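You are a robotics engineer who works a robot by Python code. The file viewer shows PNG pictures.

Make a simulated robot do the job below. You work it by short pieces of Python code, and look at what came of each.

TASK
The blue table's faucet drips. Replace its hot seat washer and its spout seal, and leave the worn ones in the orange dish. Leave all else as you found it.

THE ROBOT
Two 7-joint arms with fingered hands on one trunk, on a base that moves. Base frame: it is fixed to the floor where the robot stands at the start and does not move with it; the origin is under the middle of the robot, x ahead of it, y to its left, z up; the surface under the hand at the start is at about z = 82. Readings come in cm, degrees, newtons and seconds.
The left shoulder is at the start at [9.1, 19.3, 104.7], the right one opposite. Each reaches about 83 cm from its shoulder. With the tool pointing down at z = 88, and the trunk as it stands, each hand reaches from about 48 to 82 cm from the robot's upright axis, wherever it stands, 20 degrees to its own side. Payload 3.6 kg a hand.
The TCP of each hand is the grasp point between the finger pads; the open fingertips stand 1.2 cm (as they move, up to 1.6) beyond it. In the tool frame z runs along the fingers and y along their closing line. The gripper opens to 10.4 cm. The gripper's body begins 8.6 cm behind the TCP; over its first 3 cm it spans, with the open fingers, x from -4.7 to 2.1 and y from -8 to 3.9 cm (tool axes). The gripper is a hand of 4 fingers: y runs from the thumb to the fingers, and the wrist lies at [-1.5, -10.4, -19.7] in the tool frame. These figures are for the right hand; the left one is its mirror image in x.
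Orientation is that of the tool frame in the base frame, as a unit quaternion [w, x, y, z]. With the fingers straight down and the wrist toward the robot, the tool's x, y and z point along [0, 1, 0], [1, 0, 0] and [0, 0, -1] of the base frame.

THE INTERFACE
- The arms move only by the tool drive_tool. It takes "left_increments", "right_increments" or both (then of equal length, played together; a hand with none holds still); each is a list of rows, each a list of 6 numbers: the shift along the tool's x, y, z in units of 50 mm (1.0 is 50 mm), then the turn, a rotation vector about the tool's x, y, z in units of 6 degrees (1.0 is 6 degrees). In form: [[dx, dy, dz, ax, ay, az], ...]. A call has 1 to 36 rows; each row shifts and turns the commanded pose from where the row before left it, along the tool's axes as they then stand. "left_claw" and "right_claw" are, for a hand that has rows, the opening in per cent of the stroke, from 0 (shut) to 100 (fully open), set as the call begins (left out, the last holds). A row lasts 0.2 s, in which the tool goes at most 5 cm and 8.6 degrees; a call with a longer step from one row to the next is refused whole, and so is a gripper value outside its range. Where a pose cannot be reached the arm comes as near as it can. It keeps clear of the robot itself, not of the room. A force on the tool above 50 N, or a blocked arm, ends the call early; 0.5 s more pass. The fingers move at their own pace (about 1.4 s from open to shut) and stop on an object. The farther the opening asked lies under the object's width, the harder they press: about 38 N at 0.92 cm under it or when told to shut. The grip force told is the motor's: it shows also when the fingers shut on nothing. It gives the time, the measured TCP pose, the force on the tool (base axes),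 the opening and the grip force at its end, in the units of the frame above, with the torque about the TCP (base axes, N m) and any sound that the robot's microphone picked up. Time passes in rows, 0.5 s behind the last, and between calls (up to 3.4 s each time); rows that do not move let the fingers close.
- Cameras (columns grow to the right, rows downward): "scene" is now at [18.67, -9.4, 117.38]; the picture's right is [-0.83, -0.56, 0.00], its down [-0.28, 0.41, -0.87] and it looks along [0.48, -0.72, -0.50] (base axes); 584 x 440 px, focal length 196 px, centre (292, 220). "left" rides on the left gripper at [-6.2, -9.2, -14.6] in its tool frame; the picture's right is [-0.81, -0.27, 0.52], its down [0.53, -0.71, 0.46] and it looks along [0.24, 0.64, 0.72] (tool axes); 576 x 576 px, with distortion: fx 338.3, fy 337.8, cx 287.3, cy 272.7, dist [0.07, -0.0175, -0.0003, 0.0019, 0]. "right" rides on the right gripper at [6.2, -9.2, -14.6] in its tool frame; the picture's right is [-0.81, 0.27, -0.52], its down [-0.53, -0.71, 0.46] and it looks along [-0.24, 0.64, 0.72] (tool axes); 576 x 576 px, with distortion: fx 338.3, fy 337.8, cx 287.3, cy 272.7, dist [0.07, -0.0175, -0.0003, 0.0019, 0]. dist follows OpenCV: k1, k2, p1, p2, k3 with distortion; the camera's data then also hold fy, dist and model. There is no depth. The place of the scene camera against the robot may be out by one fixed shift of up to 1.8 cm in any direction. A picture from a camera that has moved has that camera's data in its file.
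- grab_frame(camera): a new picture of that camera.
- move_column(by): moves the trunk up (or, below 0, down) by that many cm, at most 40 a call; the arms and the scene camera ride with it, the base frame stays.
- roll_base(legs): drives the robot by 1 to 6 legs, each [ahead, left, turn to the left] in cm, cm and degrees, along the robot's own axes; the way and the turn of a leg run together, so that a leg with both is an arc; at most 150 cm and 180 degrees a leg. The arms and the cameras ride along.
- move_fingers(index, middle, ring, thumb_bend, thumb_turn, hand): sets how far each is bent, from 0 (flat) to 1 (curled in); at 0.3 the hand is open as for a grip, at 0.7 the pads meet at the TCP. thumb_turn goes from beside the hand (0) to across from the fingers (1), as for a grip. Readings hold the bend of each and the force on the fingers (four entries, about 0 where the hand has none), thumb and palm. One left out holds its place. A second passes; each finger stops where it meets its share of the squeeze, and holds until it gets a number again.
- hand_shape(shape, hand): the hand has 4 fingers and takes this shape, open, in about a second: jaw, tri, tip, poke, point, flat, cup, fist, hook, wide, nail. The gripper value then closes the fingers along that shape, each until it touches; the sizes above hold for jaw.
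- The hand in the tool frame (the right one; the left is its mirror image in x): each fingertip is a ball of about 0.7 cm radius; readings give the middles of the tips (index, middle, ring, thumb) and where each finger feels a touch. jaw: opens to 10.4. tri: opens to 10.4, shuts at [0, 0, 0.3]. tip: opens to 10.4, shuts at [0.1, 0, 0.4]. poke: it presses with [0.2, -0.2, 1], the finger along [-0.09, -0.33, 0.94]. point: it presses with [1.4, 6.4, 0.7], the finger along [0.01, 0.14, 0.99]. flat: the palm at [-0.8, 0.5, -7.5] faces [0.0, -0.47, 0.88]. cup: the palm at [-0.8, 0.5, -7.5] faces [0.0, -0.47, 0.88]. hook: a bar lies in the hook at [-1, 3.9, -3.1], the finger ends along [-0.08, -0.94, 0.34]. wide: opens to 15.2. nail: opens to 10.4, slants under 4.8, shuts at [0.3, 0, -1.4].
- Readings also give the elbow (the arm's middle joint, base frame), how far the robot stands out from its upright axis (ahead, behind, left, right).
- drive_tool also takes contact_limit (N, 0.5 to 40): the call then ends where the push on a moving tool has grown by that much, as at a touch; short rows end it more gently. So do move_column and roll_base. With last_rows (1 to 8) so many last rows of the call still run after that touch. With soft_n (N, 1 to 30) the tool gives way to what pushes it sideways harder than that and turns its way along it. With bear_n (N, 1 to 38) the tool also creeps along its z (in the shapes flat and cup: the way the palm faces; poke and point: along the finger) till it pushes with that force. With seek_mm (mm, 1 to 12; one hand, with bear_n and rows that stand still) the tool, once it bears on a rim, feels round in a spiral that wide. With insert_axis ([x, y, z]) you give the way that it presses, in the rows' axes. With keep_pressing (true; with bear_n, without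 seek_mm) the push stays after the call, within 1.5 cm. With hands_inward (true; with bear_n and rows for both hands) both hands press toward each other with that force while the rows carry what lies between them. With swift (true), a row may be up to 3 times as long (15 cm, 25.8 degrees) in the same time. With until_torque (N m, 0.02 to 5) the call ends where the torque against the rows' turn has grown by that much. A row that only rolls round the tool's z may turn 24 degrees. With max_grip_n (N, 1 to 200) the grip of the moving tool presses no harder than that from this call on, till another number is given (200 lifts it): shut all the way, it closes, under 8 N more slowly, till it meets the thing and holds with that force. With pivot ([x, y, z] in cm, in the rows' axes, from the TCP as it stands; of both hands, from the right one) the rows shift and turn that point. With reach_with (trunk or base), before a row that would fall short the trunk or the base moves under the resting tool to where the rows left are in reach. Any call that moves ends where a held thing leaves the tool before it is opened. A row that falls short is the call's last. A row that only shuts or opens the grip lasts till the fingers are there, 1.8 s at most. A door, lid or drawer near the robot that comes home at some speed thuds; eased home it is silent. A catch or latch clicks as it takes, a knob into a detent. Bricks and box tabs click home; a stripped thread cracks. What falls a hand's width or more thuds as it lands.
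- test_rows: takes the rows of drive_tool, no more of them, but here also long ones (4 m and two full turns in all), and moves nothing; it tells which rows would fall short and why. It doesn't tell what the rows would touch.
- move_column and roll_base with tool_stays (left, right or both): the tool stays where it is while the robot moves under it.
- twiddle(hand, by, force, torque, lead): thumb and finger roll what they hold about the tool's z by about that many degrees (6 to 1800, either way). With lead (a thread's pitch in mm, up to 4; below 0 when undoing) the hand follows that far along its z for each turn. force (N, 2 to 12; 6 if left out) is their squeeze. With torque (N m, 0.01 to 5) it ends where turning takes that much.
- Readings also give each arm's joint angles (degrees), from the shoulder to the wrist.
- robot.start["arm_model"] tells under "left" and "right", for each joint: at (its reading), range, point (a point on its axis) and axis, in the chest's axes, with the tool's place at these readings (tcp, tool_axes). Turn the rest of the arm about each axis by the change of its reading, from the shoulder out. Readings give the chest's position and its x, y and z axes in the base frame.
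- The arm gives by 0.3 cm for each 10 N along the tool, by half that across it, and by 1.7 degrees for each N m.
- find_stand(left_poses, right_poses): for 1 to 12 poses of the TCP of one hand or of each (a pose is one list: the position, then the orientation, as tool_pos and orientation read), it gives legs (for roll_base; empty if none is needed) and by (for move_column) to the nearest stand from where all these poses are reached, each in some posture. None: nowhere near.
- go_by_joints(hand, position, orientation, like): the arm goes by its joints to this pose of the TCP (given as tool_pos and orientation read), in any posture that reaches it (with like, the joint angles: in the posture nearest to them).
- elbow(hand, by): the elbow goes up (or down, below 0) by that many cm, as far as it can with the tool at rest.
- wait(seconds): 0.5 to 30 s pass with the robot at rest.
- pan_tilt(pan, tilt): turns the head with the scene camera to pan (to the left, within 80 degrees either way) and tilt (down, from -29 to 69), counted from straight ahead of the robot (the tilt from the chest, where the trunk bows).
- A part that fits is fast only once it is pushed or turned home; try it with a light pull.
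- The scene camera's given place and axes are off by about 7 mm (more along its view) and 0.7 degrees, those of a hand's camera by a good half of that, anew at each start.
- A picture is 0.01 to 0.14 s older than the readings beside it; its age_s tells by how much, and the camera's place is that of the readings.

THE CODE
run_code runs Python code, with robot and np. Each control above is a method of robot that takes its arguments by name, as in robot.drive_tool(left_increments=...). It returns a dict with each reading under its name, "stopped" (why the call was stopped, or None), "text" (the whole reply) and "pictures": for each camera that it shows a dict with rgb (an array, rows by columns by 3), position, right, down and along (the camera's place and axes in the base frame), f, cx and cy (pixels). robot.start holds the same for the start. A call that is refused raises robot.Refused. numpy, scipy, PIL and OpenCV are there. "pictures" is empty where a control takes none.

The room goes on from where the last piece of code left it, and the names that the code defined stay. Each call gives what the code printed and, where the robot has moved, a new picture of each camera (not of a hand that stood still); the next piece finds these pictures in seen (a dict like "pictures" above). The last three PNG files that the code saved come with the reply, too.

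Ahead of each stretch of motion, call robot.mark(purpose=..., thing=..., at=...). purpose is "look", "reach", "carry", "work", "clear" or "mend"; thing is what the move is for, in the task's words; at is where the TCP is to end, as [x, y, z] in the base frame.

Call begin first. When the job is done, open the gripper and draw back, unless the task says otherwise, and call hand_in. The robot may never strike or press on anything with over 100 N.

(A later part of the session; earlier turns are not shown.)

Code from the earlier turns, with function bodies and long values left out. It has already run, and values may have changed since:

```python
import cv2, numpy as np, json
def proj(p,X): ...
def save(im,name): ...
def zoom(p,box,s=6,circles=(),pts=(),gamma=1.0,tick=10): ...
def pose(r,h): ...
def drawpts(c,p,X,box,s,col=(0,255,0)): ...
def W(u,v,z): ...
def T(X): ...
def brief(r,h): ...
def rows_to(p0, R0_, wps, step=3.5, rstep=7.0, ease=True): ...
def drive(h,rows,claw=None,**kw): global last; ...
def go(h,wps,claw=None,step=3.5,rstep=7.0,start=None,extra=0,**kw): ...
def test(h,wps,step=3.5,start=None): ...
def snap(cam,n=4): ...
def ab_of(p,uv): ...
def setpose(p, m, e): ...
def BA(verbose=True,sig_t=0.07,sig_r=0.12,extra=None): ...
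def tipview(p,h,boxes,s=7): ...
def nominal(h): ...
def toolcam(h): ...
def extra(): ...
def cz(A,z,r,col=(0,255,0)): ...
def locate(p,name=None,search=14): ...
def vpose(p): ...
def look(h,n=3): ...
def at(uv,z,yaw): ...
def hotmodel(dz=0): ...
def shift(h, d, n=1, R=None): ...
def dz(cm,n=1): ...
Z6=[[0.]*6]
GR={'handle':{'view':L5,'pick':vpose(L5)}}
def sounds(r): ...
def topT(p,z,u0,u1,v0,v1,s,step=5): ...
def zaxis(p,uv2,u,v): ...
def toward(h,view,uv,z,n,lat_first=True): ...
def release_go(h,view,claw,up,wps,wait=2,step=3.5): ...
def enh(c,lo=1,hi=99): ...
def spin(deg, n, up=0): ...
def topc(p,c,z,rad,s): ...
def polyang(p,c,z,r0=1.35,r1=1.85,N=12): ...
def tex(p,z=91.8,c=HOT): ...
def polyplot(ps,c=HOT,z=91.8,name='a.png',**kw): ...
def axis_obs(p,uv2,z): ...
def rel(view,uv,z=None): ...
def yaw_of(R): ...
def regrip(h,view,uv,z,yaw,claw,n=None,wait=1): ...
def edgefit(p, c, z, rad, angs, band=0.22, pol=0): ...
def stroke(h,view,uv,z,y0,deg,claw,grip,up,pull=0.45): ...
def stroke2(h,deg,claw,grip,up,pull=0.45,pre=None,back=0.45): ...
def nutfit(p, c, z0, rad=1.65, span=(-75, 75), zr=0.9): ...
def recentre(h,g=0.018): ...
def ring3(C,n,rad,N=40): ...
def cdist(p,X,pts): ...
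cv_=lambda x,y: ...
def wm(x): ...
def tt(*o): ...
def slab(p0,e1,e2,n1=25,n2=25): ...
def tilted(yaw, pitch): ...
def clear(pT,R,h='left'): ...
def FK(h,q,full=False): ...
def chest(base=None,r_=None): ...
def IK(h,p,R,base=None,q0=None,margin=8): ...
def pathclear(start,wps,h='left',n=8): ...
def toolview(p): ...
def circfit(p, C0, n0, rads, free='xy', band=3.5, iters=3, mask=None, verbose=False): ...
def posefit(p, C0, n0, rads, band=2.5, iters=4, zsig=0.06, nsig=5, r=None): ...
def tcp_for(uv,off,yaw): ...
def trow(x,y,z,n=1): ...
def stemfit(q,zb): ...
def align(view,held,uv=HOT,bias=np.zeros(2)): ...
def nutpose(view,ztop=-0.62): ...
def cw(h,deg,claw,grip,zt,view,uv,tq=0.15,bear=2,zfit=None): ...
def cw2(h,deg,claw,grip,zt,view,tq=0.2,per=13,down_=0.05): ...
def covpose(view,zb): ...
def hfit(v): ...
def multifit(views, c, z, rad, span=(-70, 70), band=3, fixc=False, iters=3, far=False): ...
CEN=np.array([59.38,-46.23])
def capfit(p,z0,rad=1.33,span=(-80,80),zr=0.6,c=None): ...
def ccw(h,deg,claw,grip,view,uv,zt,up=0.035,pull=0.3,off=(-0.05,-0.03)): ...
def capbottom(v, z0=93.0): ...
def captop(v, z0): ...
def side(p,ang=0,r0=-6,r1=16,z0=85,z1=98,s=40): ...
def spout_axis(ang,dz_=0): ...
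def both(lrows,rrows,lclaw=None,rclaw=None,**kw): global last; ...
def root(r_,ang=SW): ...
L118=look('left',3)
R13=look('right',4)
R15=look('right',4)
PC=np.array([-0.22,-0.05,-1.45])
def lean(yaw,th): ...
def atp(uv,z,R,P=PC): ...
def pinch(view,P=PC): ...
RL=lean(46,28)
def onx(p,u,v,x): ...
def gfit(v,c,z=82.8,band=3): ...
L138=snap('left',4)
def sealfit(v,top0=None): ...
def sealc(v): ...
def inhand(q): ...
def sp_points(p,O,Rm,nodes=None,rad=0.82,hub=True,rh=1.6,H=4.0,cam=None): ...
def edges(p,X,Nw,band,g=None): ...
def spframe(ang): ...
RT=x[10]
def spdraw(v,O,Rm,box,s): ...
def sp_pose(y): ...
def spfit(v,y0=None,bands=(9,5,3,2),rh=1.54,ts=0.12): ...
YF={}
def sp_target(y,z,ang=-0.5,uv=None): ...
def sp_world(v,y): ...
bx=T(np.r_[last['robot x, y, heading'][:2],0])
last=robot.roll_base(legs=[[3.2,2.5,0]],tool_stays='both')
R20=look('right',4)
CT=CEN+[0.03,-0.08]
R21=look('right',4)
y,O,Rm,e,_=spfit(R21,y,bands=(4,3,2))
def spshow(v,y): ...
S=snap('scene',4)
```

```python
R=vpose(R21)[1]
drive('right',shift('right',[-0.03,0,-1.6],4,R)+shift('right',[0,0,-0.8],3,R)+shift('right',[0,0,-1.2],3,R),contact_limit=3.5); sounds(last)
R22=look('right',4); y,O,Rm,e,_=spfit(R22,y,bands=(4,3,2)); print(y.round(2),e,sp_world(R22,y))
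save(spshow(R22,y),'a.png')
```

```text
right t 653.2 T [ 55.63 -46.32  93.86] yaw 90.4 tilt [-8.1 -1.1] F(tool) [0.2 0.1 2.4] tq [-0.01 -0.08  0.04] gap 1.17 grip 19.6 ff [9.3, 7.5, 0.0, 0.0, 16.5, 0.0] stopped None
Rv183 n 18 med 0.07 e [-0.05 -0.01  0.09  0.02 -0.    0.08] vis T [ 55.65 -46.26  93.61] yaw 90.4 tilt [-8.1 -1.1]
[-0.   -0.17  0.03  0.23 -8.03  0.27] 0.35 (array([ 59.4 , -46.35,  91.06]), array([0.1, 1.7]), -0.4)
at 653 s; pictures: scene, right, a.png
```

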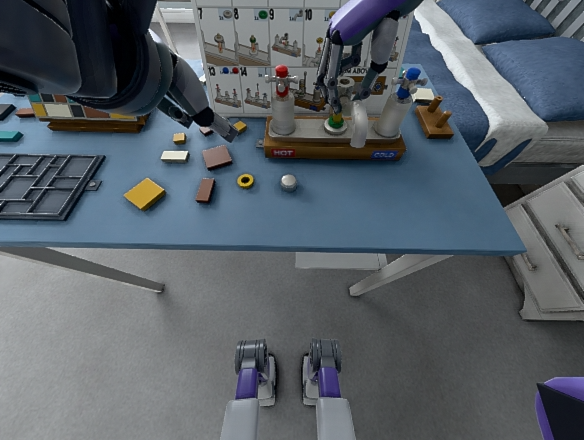

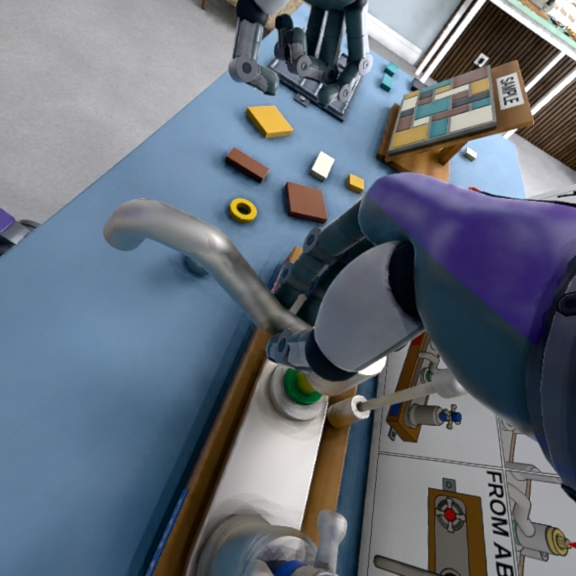

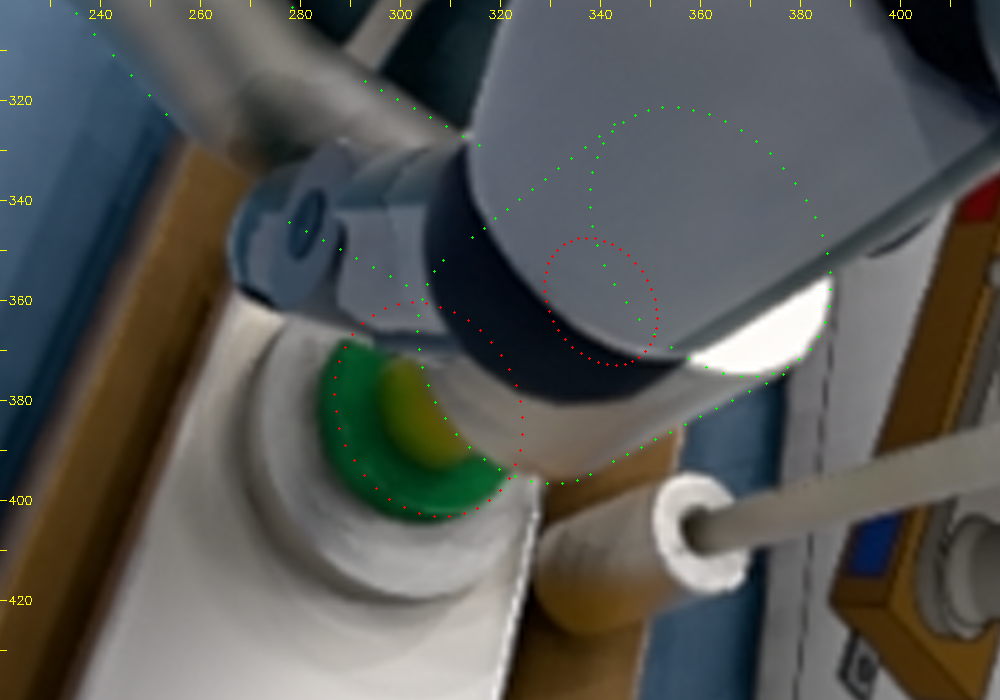

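```python
R=vpose(R22)[1]
drive('right',shift('right',[0,0,-2.3],5,R)+shift('right',[0,0,-0.9],4,R),contact_limit=4); sounds(last)
R23=look('right',4); y,O,Rm,e,_=spfit(R23,y,bands=(4,3,2)); print(y.round(2),e,sp_world(R23,y),last['right_touch'])
save(np.hstack([spshow(R13,YF['R13']),spshow(R23,y)])[:, :1990],'a.png')
S=snap('scene',4); save(zoom(S,(305,40,395,160),7),'b.png')
```

```text
right t 655.5 T [ 55.64 -46.27  91.05] yaw 90.4 tilt [-8.1 -1.1] F(tool) [-0.3 -0.8  0.8] tq [ 0.   -0.11  0.  ] gap 1.16 grip 20.2 ff [9.1, 8.0, 1.4, 0.0, 17.4, 0.0] stopped stopped in row 9 (right hand): the force on the tool changed by as much as was asked; the commanded pose now lies on the row's line, as far along as the tool got
Rv184 n 14 med 0.10 e [-0.08 -0.07  0.11  0.11 -0.05  0.03] vis T [ 55.64 -46.23  90.94] yaw 90.4 tilt [-8.  -1.1]
[ 0.01 -0.2   0.06 -0.18 -8.25  0.85] 0.4 (array([ 59.39, -46.38,  88.39]), array([-0.3,  1.3]), -1.0) [[1.0, 1.06, 0.46], [-0.86, 0.9, 0.46], [-2.99, 0.27, -3.51], [0.1, -0.74, 0.32]]
at 655 s; pictures: scene, right, a.png, b.png
```

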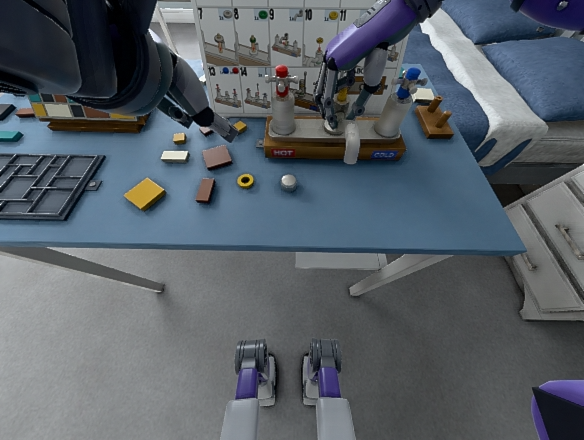

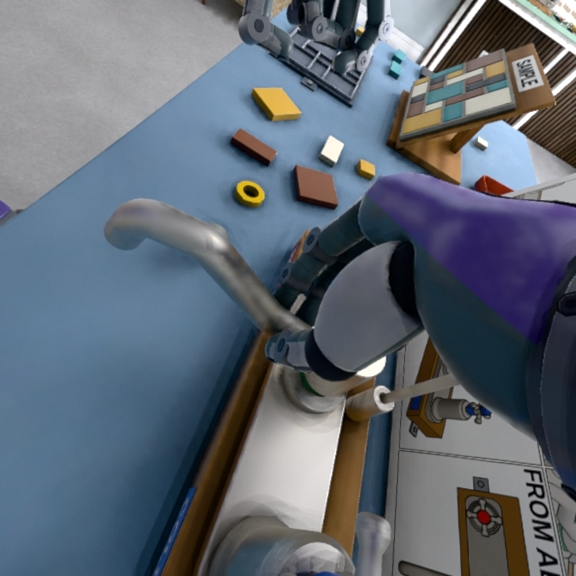

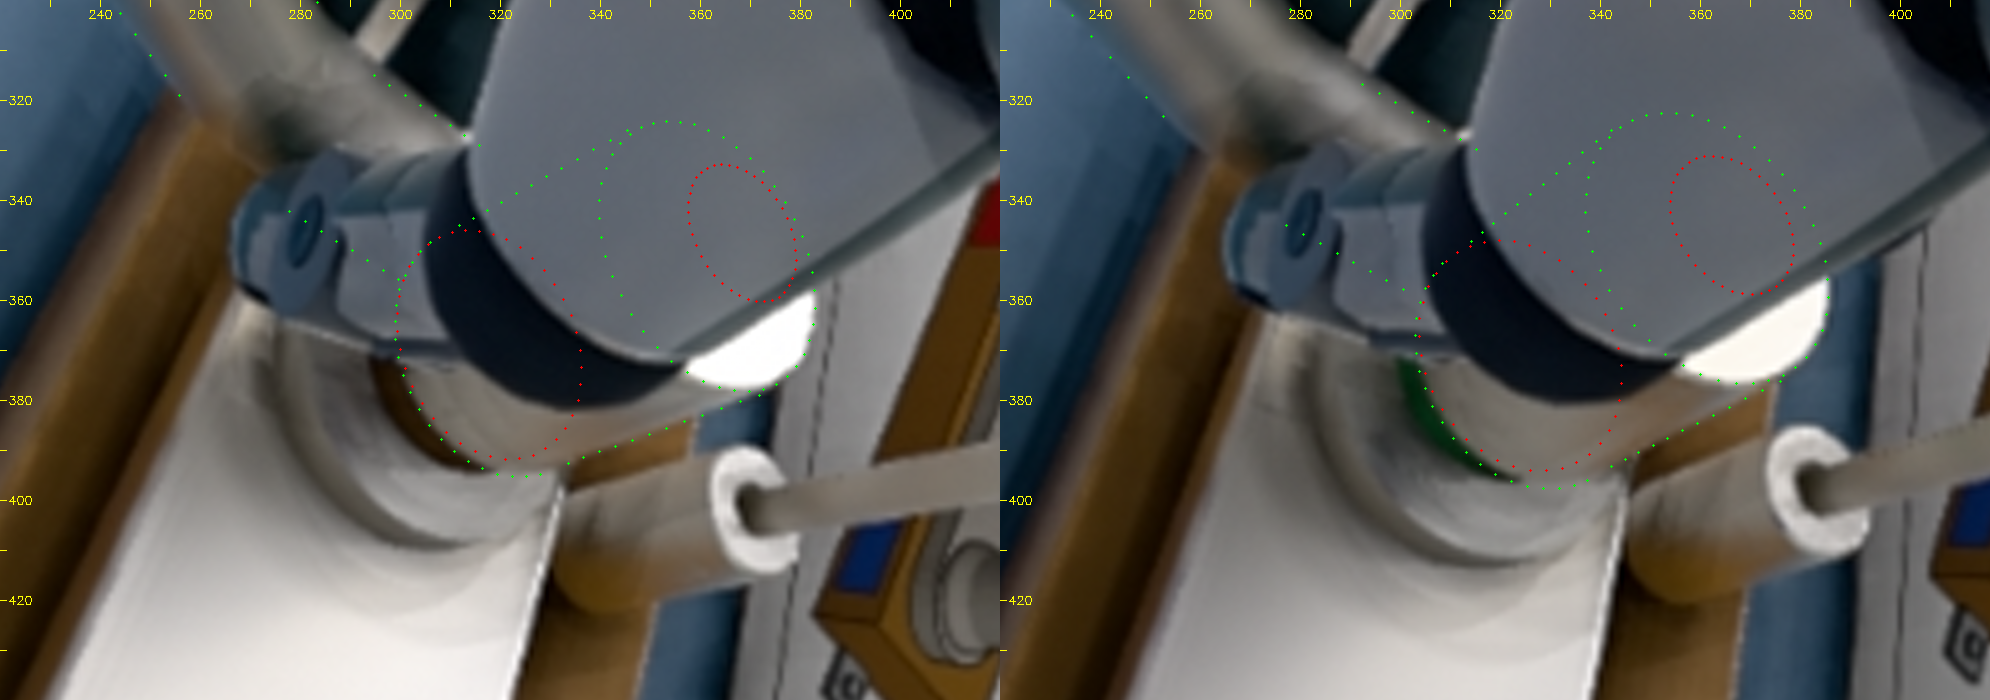

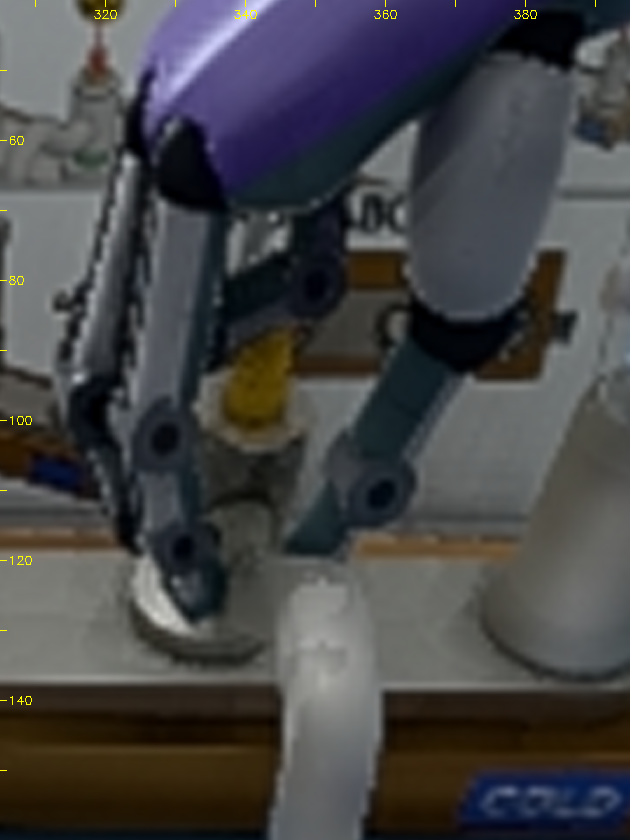

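```python
C,e,n=circfit(L118,W(49.5,-29,82.8),[0,0,1],[(1.47,0,[(130,330)]),(0.83,0,None)],band=4); RC=T(C)[:2]; print(RC.round(2),e,n)
robot.mark(purpose="clear",thing="spout",at=[float(x) for x in W(40,-74,104)])
p,R=vpose(R23)
drive('right',shift('right',[0,0,0.08],1,R)+shift('right',[-0.1,0,0.3],1,R)+shift('right',[-0.1,0,0.7],1,R)+shift('right',[0,0,3.5],2,R),claw=32); sounds(last)
R24=look('right',3)
robot.mark(purpose="reach",thing="yellow ring of the spout",at=[float(x) for x in atp(RC,82.85,lean(40,28))[0]])
rr=rows_to(*vpose(R24),[at((54.5,-47),100.5,88),at((46,-60),103,65),at((38,-76),104,35)],3.5)
lr=rows_to(*pose(last,'left'),[atp(RC,90,lean(40,28)),atp(RC,84.8,lean(40,28))],1.5)
both(lr,rr,lclaw=38)
L146=look('left',4)
def rfit(v,c,z=82.8,band=3):
    C,e,n=circfit(v,W(c[0],c[1],z),[0,0,1],[(1.47,0,[(150,380)]),(0.83,0,[(130,400)])],band=band); return T(C),e,n
c,e,n=rfit(L146,RC); print(pinch(L146).round(2),c.round(2),e,n)
C=W(*c); q=proj(L146,C); save(zoom(L146,(q[0]-60,q[1]-70,q[0]+60,q[1]+50),7,gamma=0.8,circles=[(C,1.47),(C,0.83)]),'a.png')
S=snap('scene',4); save(zoom(S,(295,60,385,175),7),'b.png')
```

```text
[ 49.2  -28.88] 0.31 112
right t 657.9 T [ 55.34 -46.3   95.55] yaw 90.4 tilt [-8.1 -1.1] F(tool) [-0.1 -0.5 -1. ] tq [-0.01 -0.01 -0.01] gap 3.18 grip 0.0 ff [0.1, 0.0, 0.1, 0.0, 0.0, 0.0] stopped None
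Rv185 n 21 med 0.10 e [0.   0.01 0.05 0.03 0.06 0.05] vis T [ 55.39 -46.24  95.53] yaw 90.3 tilt [-8.1 -1. ]
left t 661.0 T [ 49.67 -29.41  83.57] yaw 40.1 tilt [ 17.5 -20.6] F(tool) [-0.1  0.  -0.2] tq [ 0.01  0.01 -0.02] gap 4.23 grip 0.1 ff [0.0, 0.0, 0.1, 0.1, 0.0, 0.0] stopped None
right t 661.0 T [ 38.34 -76.3  103.92] yaw 35.3 tilt [ 0.2 -0.3] F(tool) [ 0.2 -0.4 -0. ] tq [ 0.01  0.   -0.03] gap 3.18 grip 0.1 ff [0.0, 0.0, 0.0, 0.0, 0.0, 0.0] stopped None
Lv186 n 14 med 0.09 e [ 0.07  0.    0.27 -0.07  0.04  0.09] vis T [ 49.69 -29.38  83.58] yaw 40.0 tilt [ 17.4 -20.8]
[ 49.34 -29.03  84.96] [ 49.21 -28.85  82.8 ] 0.26 96
at 661 s; pictures: scene, right, left, a.png, b.png
```

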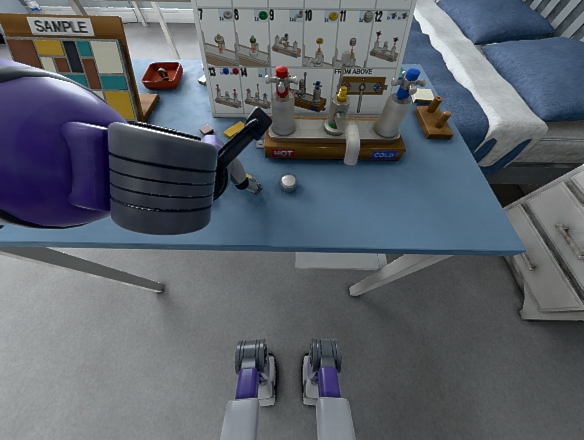

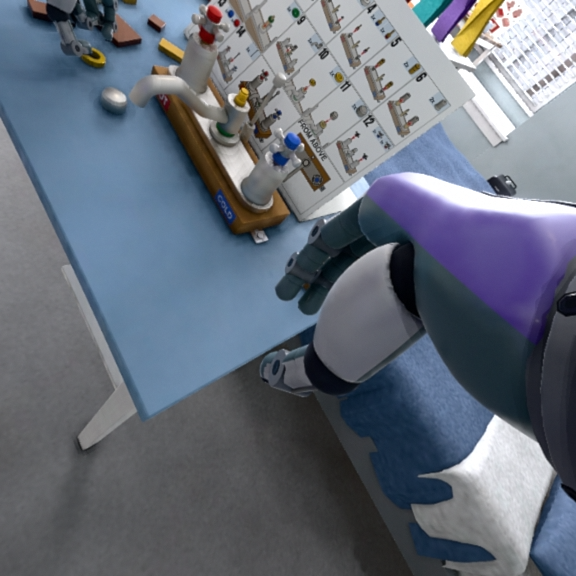

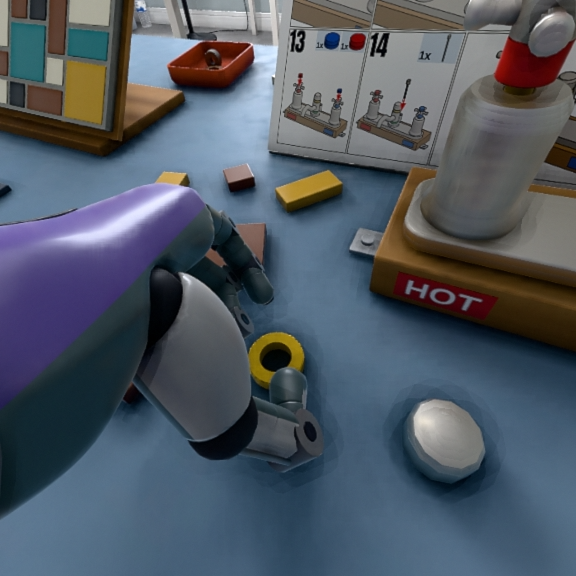

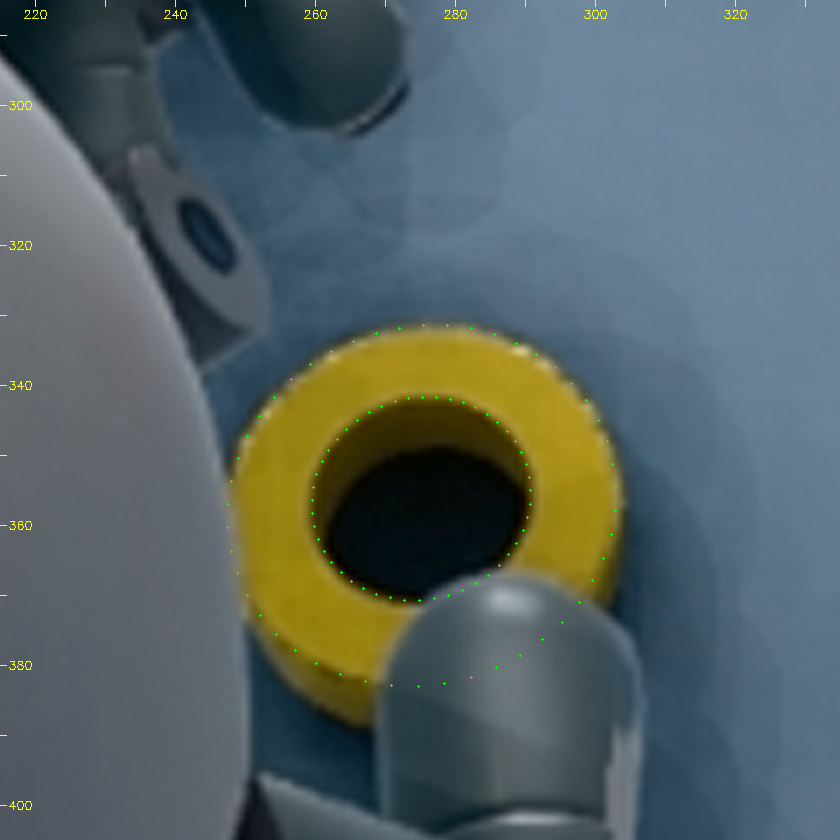

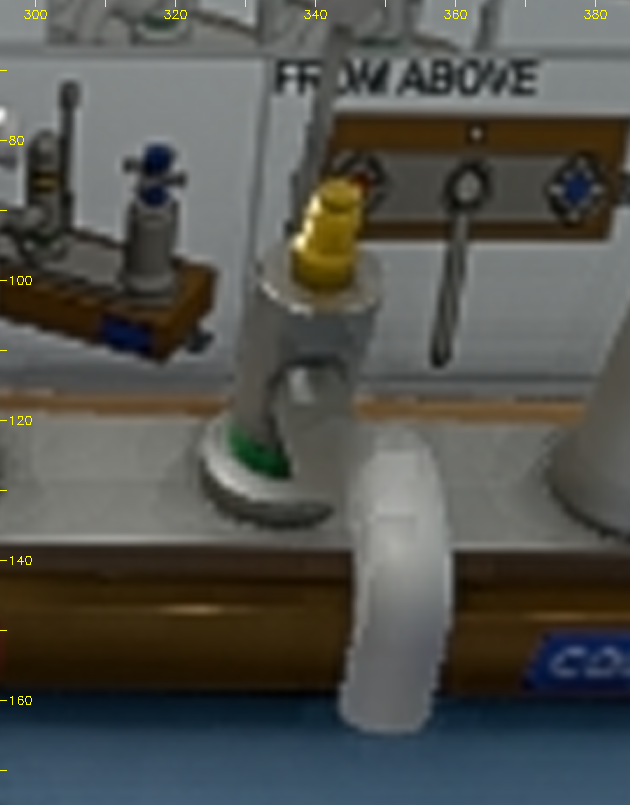

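```python
R=vpose(L146)[1]; d=0.8*(c[:2]-pinch(L146)[:2])
drive('left',shift('left',[d[0],d[1],-0.6],1,R)+shift('left',[0,0,-1.0],2,R)+shift('left',[0,0,-0.8],5,R),contact_limit=2.0)
L147=look('left',3); c,e,n=rfit(L147,c[:2]); print(pinch(L147).round(2),c.round(2),e,n,last.get('left_touch'))
```

```text
left t 663.1 T [ 49.42 -28.97  81.46] yaw 40.1 tilt [ 17.5 -20.6] F(tool) [-0.  -0.3 -0.7] tq [ 0.01 -0.   -0.01] gap 3.45 grip 4.7 ff [0.1, 0.0, 0.0, 0.0, 0.8, 0.0] stopped stopped in row 8 (left hand): the force on the tool changed by as much as was asked; the commanded pose now lies on the row's line, as far along as the tool got
Lv187 n 9 med 0.15 e [ 0.06  0.03  0.09 -0.03  0.05  0.1 ] vis T [ 49.46 -29.02  81.48] yaw 40.0 tilt [ 17.4 -20.7]
[ 49.11 -28.68  82.86] [ 49.2  -28.86  82.8 ] 0.28 99 [None, None, None, [0.3, -2.79, -0.84]]
at 663 s; pictures: scene, left
```

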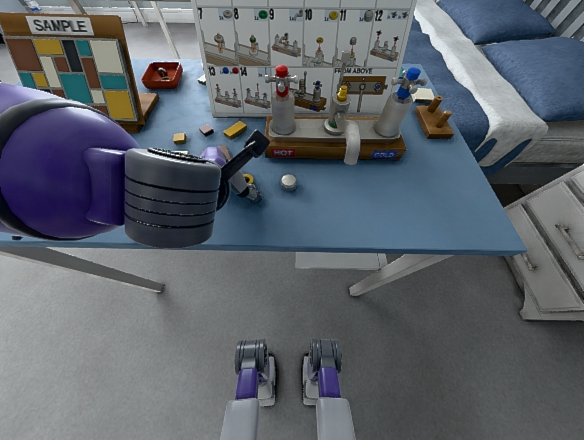

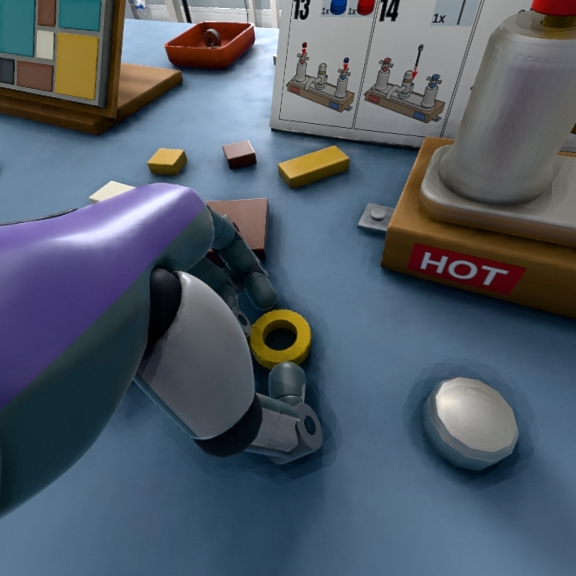

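```python
R=vpose(L147)[1]
drive('left',shift('left',[0.06,-0.13,-0.03],1,R)+Z6*4,claw=0,max_grip_n=5)
print(last.get('left_touch'))
robot.mark(purpose="carry",thing="yellow ring of the spout",at=[float(x) for x in atp(CEN,93.05,RL)[0]])
drive('left',shift('left',[0,0,0.6],2,R)+shift('left',[0,0,1.8],2,R))
L148=look('left',4); print(last.get('left_touch'),last['left_fingertips'])
save(np.hstack([zoom(toolview(x),(220,270,340,400),5,gamma=0.7) for x in (L138,L148)]),'a.png')
```

```text
left t 664.4 T [ 49.64 -29.2   81.55] yaw 40.1 tilt [ 17.6 -20.6] F(tool) [-1.7  0.  -1.2] tq [ 0.05 -0.    0.01] gap 2.48 grip 3.5 ff [3.9, 0.0, 0.2, 0.0, 4.4, 0.0] stopped None
[[-0.28, 1.46, -1.2], None, None, [-0.23, -1.76, -1.07]]
left t 665.6 T [ 49.66 -29.3   83.77] yaw 40.1 tilt [ 17.6 -20.7] F(tool) [-0.2 -0.3  0.8] tq [ 0.01 -0.03 -0.02] gap 2.48 grip 3.3 ff [3.0, 0.1, 0.0, 0.1, 2.9, 0.0] stopped None
Lv188 n 15 med 0.21 e [-0.04 -0.09 -0.07  0.06  0.18  0.07] vis T [ 49.52 -29.33  83.81] yaw 40.0 tilt [ 17.4 -20.8]
[[-0.33, 1.52, -1.26], None, None, [-0.3, -1.5, -1.2]] [[-0.26, 1.95, -1.37], [0.79, -0.26, -5.29], [2.52, -0.59, -6.0], [-0.18, -2.16, -1.55]]
at 666 s; pictures: scene, left, a.png
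```

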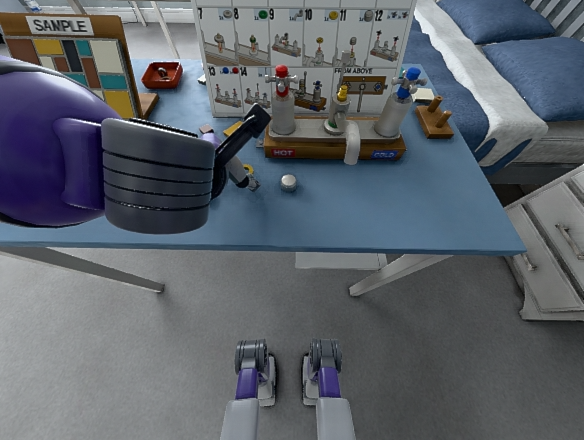

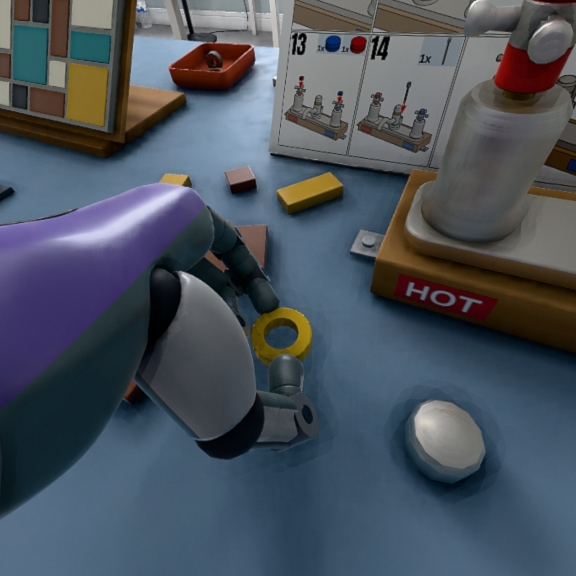

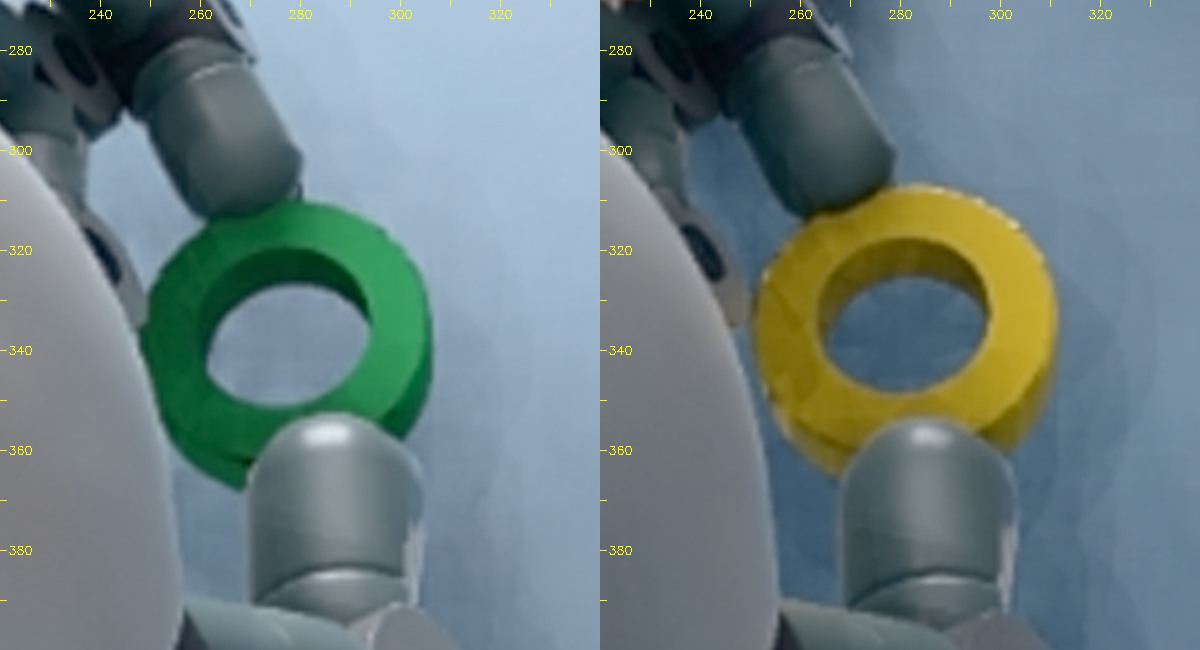

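```python
print(brief(last,'left'))
print(RL, PC)
```

```text
left t 665.6 T [ 49.66 -29.3   83.77] yaw 40.1 tilt [ 17.6 -20.7] F(tool) [-0.2 -0.3  0.8] tq [ 0.01 -0.03 -0.02] gap 2.48 grip 3.3 ff [3.0, 0.1, 0.0, 0.1, 2.9, 0.0] stopped None
None
[[-0.52767168  0.80177564  0.28056801]
 [ 0.70792588  0.59762515 -0.37641086]
 [-0.46947156  0.         -0.88294759]] [-0.22 -0.05 -1.45]
at 666 s; pictures: none, as the robot has not moved
```

```python
v=look('left',3); L149=v
print(pinch(v)); print(sealc(v))
c,e,n=sealc(v)
for z in [pinch(v)[2]-0.06, pinch(v)[2]+0.2,pinch(v)[2]+0.4]:
    print(z, rfit(v,c,z))
q=proj(v,W(*pinch(v)))
print(q)
save(zoom(v,(q[0]-70,q[1]-70,q[0]+70,q[1]+70),6,circles=[(W(*c),1.43),(W(*c),0.84)],gamma=0.8),'a.png')
```

```text
Lv189 n 15 med 0.21 e [-0.04 -0.09 -0.07  0.06  0.18  0.07] vis T [ 49.52 -29.33  83.81] yaw 40.0 tilt [ 17.4 -20.8]
[ 49.16850406 -28.98114932  85.18893443]
(array([ 49.33, -29.21,  85.13]), 0.34, 51)
85.12893442612189 (array([ 49.36984503, -29.18130896,  85.12893443]), 0.45, 93)
85.38893442612189 (array([ 49.22064902, -29.26908623,  85.38893443]), 0.43, 94)
85.5889344261219 (array([ 49.10055335, -29.33714111,  85.58893443]), 0.56, 96)
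[275.05673345 333.57746079]
at 666 s; pictures: a.png
```

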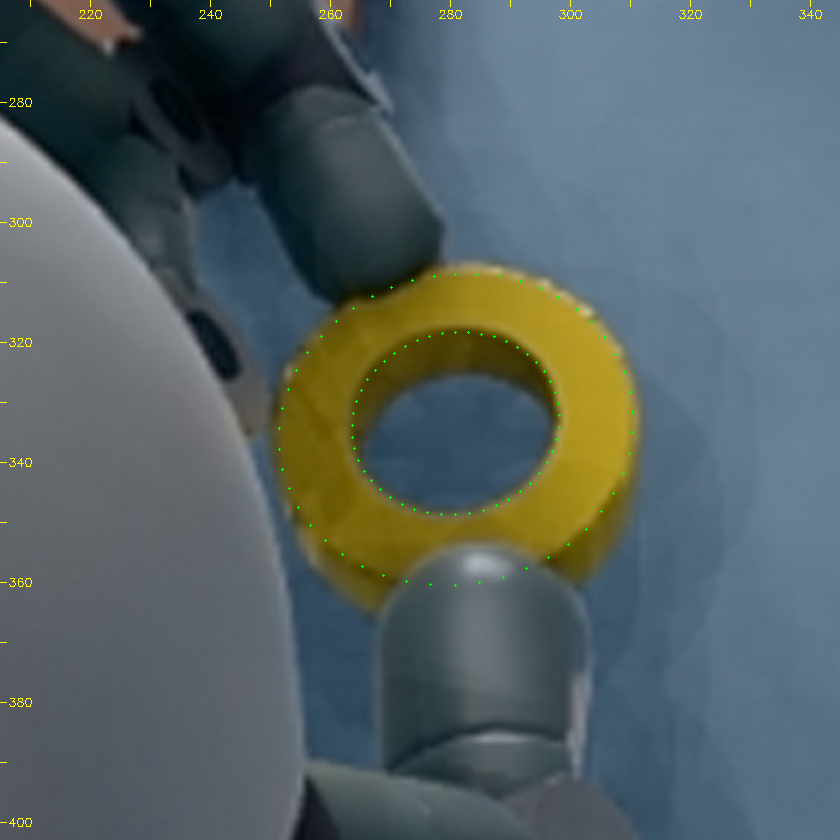

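```python
print(GR.keys())
for k in GR:
    if 'ring' in k or 'yel' in k: print(k, {kk:(pinch(vv).round(2) if isinstance(vv,dict) and 'rgb' in vv else vv) for kk,vv in GR[k].items()})
for nm in ['L145','L146','L147','L148']:
    if nm in globals(): 
        vv=globals()[nm]; print(nm,pinch(vv).round(2), T(vpose(vv)[0]).round(2))
# fit z too
best=[]
for z in np.arange(85.0,85.7,0.1):
    C,e,n=circfit(v,W(49.3,-29.2,z),[0,0,1],[(1.47,0,[(-70,10),(170,225)]),(0.83,0,[(0,360)])],band=3)
    print(round(z,2),T(C).round(2),e,n)
```

```text
dict_keys(['handle', 'esc', 'bonnet', 'stem', 'bush', 'cap', 'ring', 'spout', 'oldseal'])
ring {'view': array([ 59.5 , -46.33,  94.57]), 'held': array([ 59.44, -46.26,  97.28]), 'put': array([ 49.55, -29.3 ,  84.71])}
L145 [ 59.52 -46.17  93.99] [ 59.9  -46.48  92.61]
L146 [ 49.34 -29.03  84.96] [ 49.69 -29.38  83.58]
L147 [ 49.11 -28.68  82.86] [ 49.46 -29.02  81.48]
L148 [ 49.17 -28.98  85.19] [ 49.52 -29.33  83.81]
85.0 [ 49.38 -29.17  85.  ] 0.64 94
85.1 [ 49.37 -29.17  85.1 ] 0.59 96
85.2 [ 49.31 -29.21  85.2 ] 0.53 91
85.3 [ 49.26 -29.24  85.3 ] 0.41 93
85.4 [ 49.19 -29.27  85.4 ] 0.53 95
85.5 [ 49.15 -29.3   85.5 ] 0.5 93
85.6 [ 49.09 -29.33  85.6 ] 0.59 93
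85.7 [ 49.03 -29.37  85.7 ] 0.47 97
at 666 s; pictures: none, as the robot has not moved
```

```python
p,R=vpose(v)
PR=R.T@(W(49.28,-29.23,85.25)-p); print(PR)
wps=[atp((49.6,-29.6),92,lean(41,28),PR),atp((51.5,-33),99.5,lean(43,28),PR),atp((58.6,-44.8),99.5,RL,PR),atp(CEN,98,RL,PR),atp(CEN,95.7,RL,PR)]
test('left',wps,start=vpose(v))
```

```text
[-0.47999549 -0.12435057 -1.37956317]
every row is in reach
left fingertips at the last pose, as now bent (base frame): [[52.6, -53.8, 95.5], [49.2, -52.9, 98.5], [47.9, -51.6, 98.4], [49.4, -56.1, 95.6]]
at 666 s; pictures: scene
```

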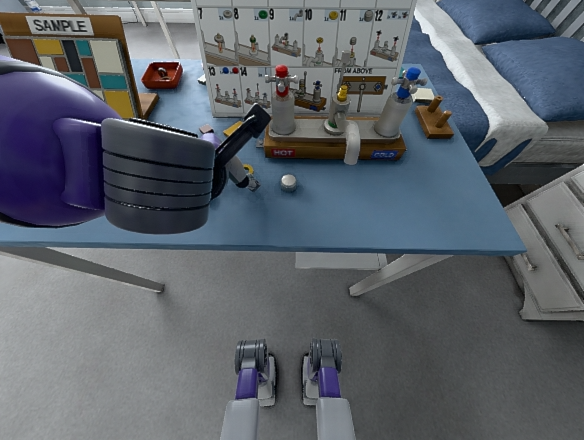

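```python
robot.mark(purpose='carry',thing='yellow ring of the spout',at=[float(x) for x in atp(CEN,93.05,RL,PR)[0]])
go('left',wps,claw=0,max_grip_n=5,start=vpose(v))
v=look('left',3); L150=v
def ringc(v,P=None):
    p,R=vpose(v); c0=p+R@(PR if P is None else P)
    C,e,n=circfit(v,c0,[0,0,1],[(1.47,0,[(-70,10),(170,225)]),(0.83,0,[(0,360)])],band=3)
    return T(C).round(2),e,n,T(c0).round(2)
print(ringc(v), sealc(v))
c=ringc(v)[0]; q=proj(v,W(*c))
save(zoom(v,(q[0]-70,q[1]-60,q[0]+70,q[1]+80),6,circles=[(W(*c),1.47),(W(*c),0.83),(W(*CEN,94.05),0.5,(255,0,0)),(W(*CEN,92.8),0.75,(255,0,255))],gamma=0.8),'a.png')
```

```text
left t 668.3 T [ 59.54 -46.24  94.23] yaw 45.8 tilt [ 19.2 -18.7] F(tool) [-0.6 -0.8  1.1] tq [-0.01  0.02  0.03] gap 2.35 grip 3.0 ff [3.9, 0.0, 0.1, 0.1, 3.7, 0.1] stopped None
Lv190 n 80 med 0.09 e [ 0.07 -0.02  0.   -0.07 -0.   -0.03] vis T [ 59.55 -46.26  94.22] yaw 45.8 tilt [ 19.  -18.8]
(array([ 59.36, -46.2 ,  95.67]), 0.24, 99, array([ 59.31, -46.19,  95.67])) (array([ 59.43, -46.17,  95.55]), 0.31, 51)
at 668 s; pictures: scene, left, a.png
```

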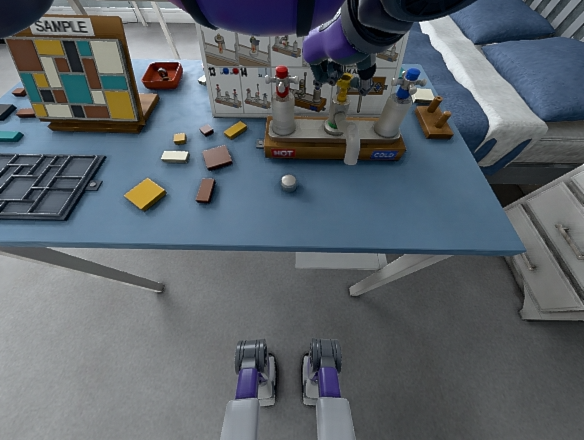

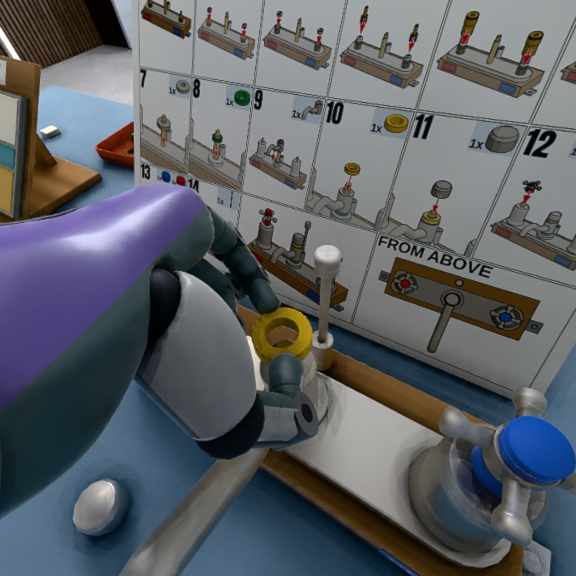

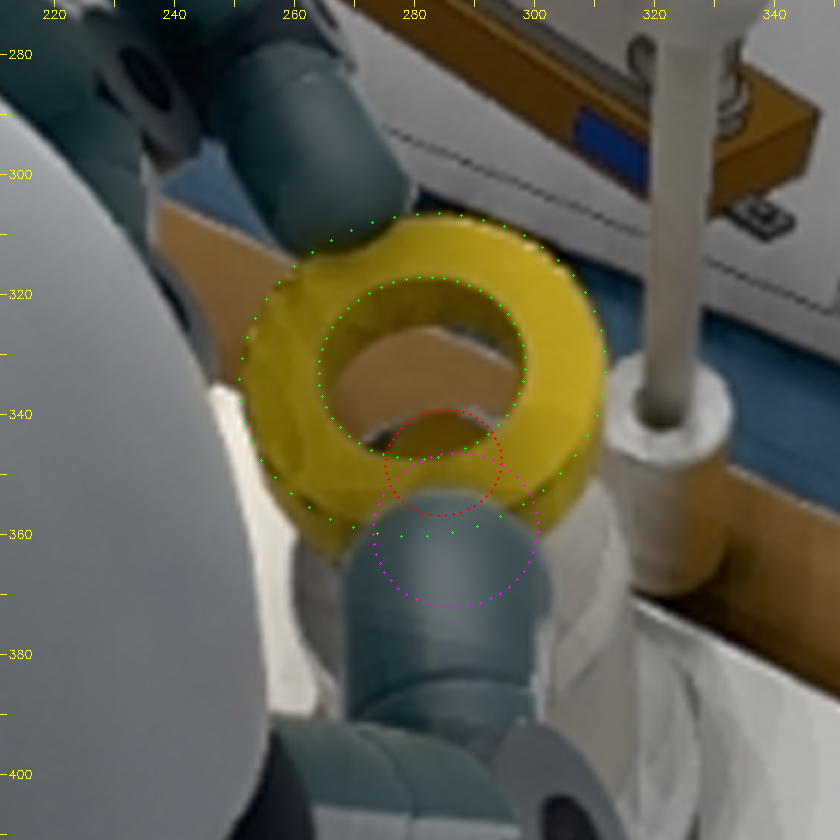

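```python
R=vpose(v)[1]
drive('left',shift('left',[0.0,-0.03,-1.65],4,R)+Z6,contact_limit=3)
v=look('left',3); L151=v
print(ringc(v), sealc(v))
c=ringc(v)[0]; q=proj(v,W(*c))
save(zoom(v,(q[0]-70,q[1]-60,q[0]+70,q[1]+80),6,circles=[(W(*c),1.47),(W(*c),0.83),(W(*CEN,94.05),0.5,(255,0,0)),(W(*CEN,92.8),0.75,(255,0,255))],gamma=0.8),'a.png')
```

```text
left t 669.4 T [ 59.64 -46.39  92.56] yaw 45.8 tilt [ 19.2 -18.7] F(tool) [-0.1  0.5  0.2] tq [-0.01  0.02  0.03] gap 2.33 grip 3.2 ff [3.9, 0.0, 0.0, 0.0, 3.8, 0.0] stopped None
Lv191 n 70 med 0.07 e [ 0.01 -0.1   0.07 -0.09 -0.01 -0.07] vis T [ 59.63 -46.34  92.55] yaw 45.8 tilt [ 19.1 -18.8]
(array([ 59.44, -46.28,  94.  ]), 0.23, 99, array([ 59.39, -46.27,  94.  ])) (array([ 59.49, -46.15,  93.88]), 0.31, 41)
at 669 s; pictures: scene, left, a.png
```

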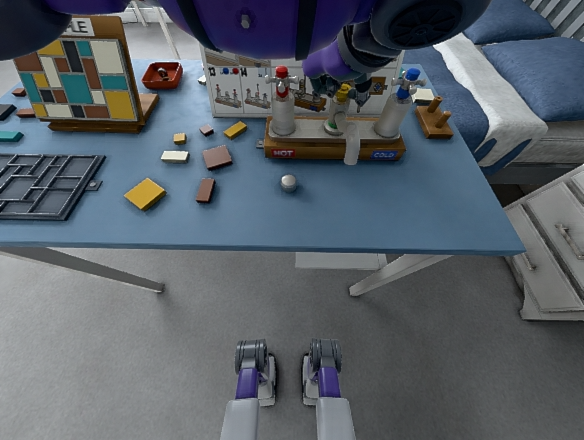

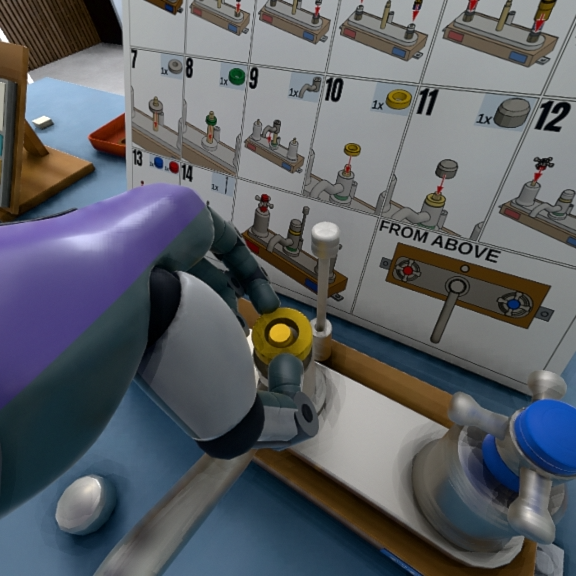

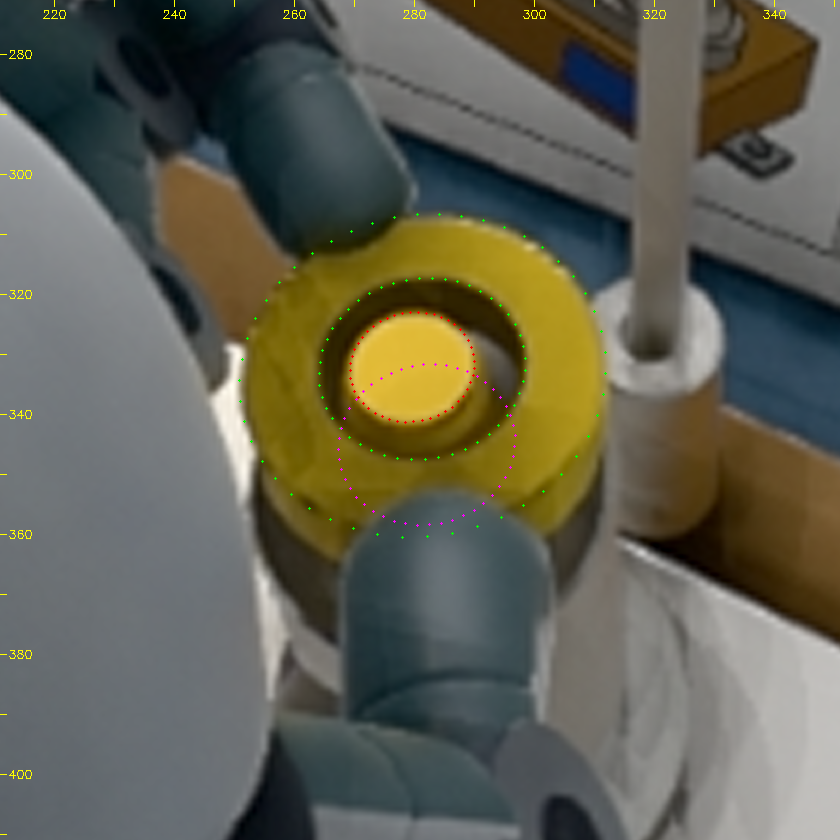

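```python
R=vpose(v)[1]
drive('left',shift('left',[-0.07,0.06,-0.25],1,R)+shift('left',[0.0,0.0,-0.85],4,R)+Z6,contact_limit=3)
v=look('left',3); L152=v
print(ringc(v), sealc(v))
c=ringc(v)[0]; q=proj(v,W(*c))
save(zoom(v,(q[0]-70,q[1]-60,q[0]+70,q[1]+80),6,circles=[(W(*CEN,93.0),1.47),(W(*CEN,93.0),0.83),(W(*CEN,94.05),0.5,(255,0,0)),(W(*CEN,92.8),0.75,(255,0,255))],gamma=0.8),'a.png')
```

```text
left t 670.6 T [ 59.51 -46.24  92.1 ] yaw 45.8 tilt [ 19.2 -18.7] F(tool) [-0.5 -1.2  0.8] tq [-0.03  0.01  0.02] gap 2.39 grip 3.5 ff [4.0, 0.0, 0.1, 0.1, 4.5, 0.1] stopped stopped in row 4 (left hand): the force on the tool changed by as much as was asked; the commanded pose now lies on the row's line, as far along as the tool got
Lv192 n 70 med 0.07 e [ 0.12  0.06 -0.02 -0.07 -0.02  0.08] vis T [ 59.53 -46.25  92.17] yaw 45.8 tilt [ 19.  -18.8]
(array([ 59.35, -46.23,  93.61]), 0.36, 96, array([ 59.29, -46.18,  93.61])) (array([ 59.34, -45.99,  93.49]), 0.3, 44)
at 671 s; pictures: scene, left, a.png
```

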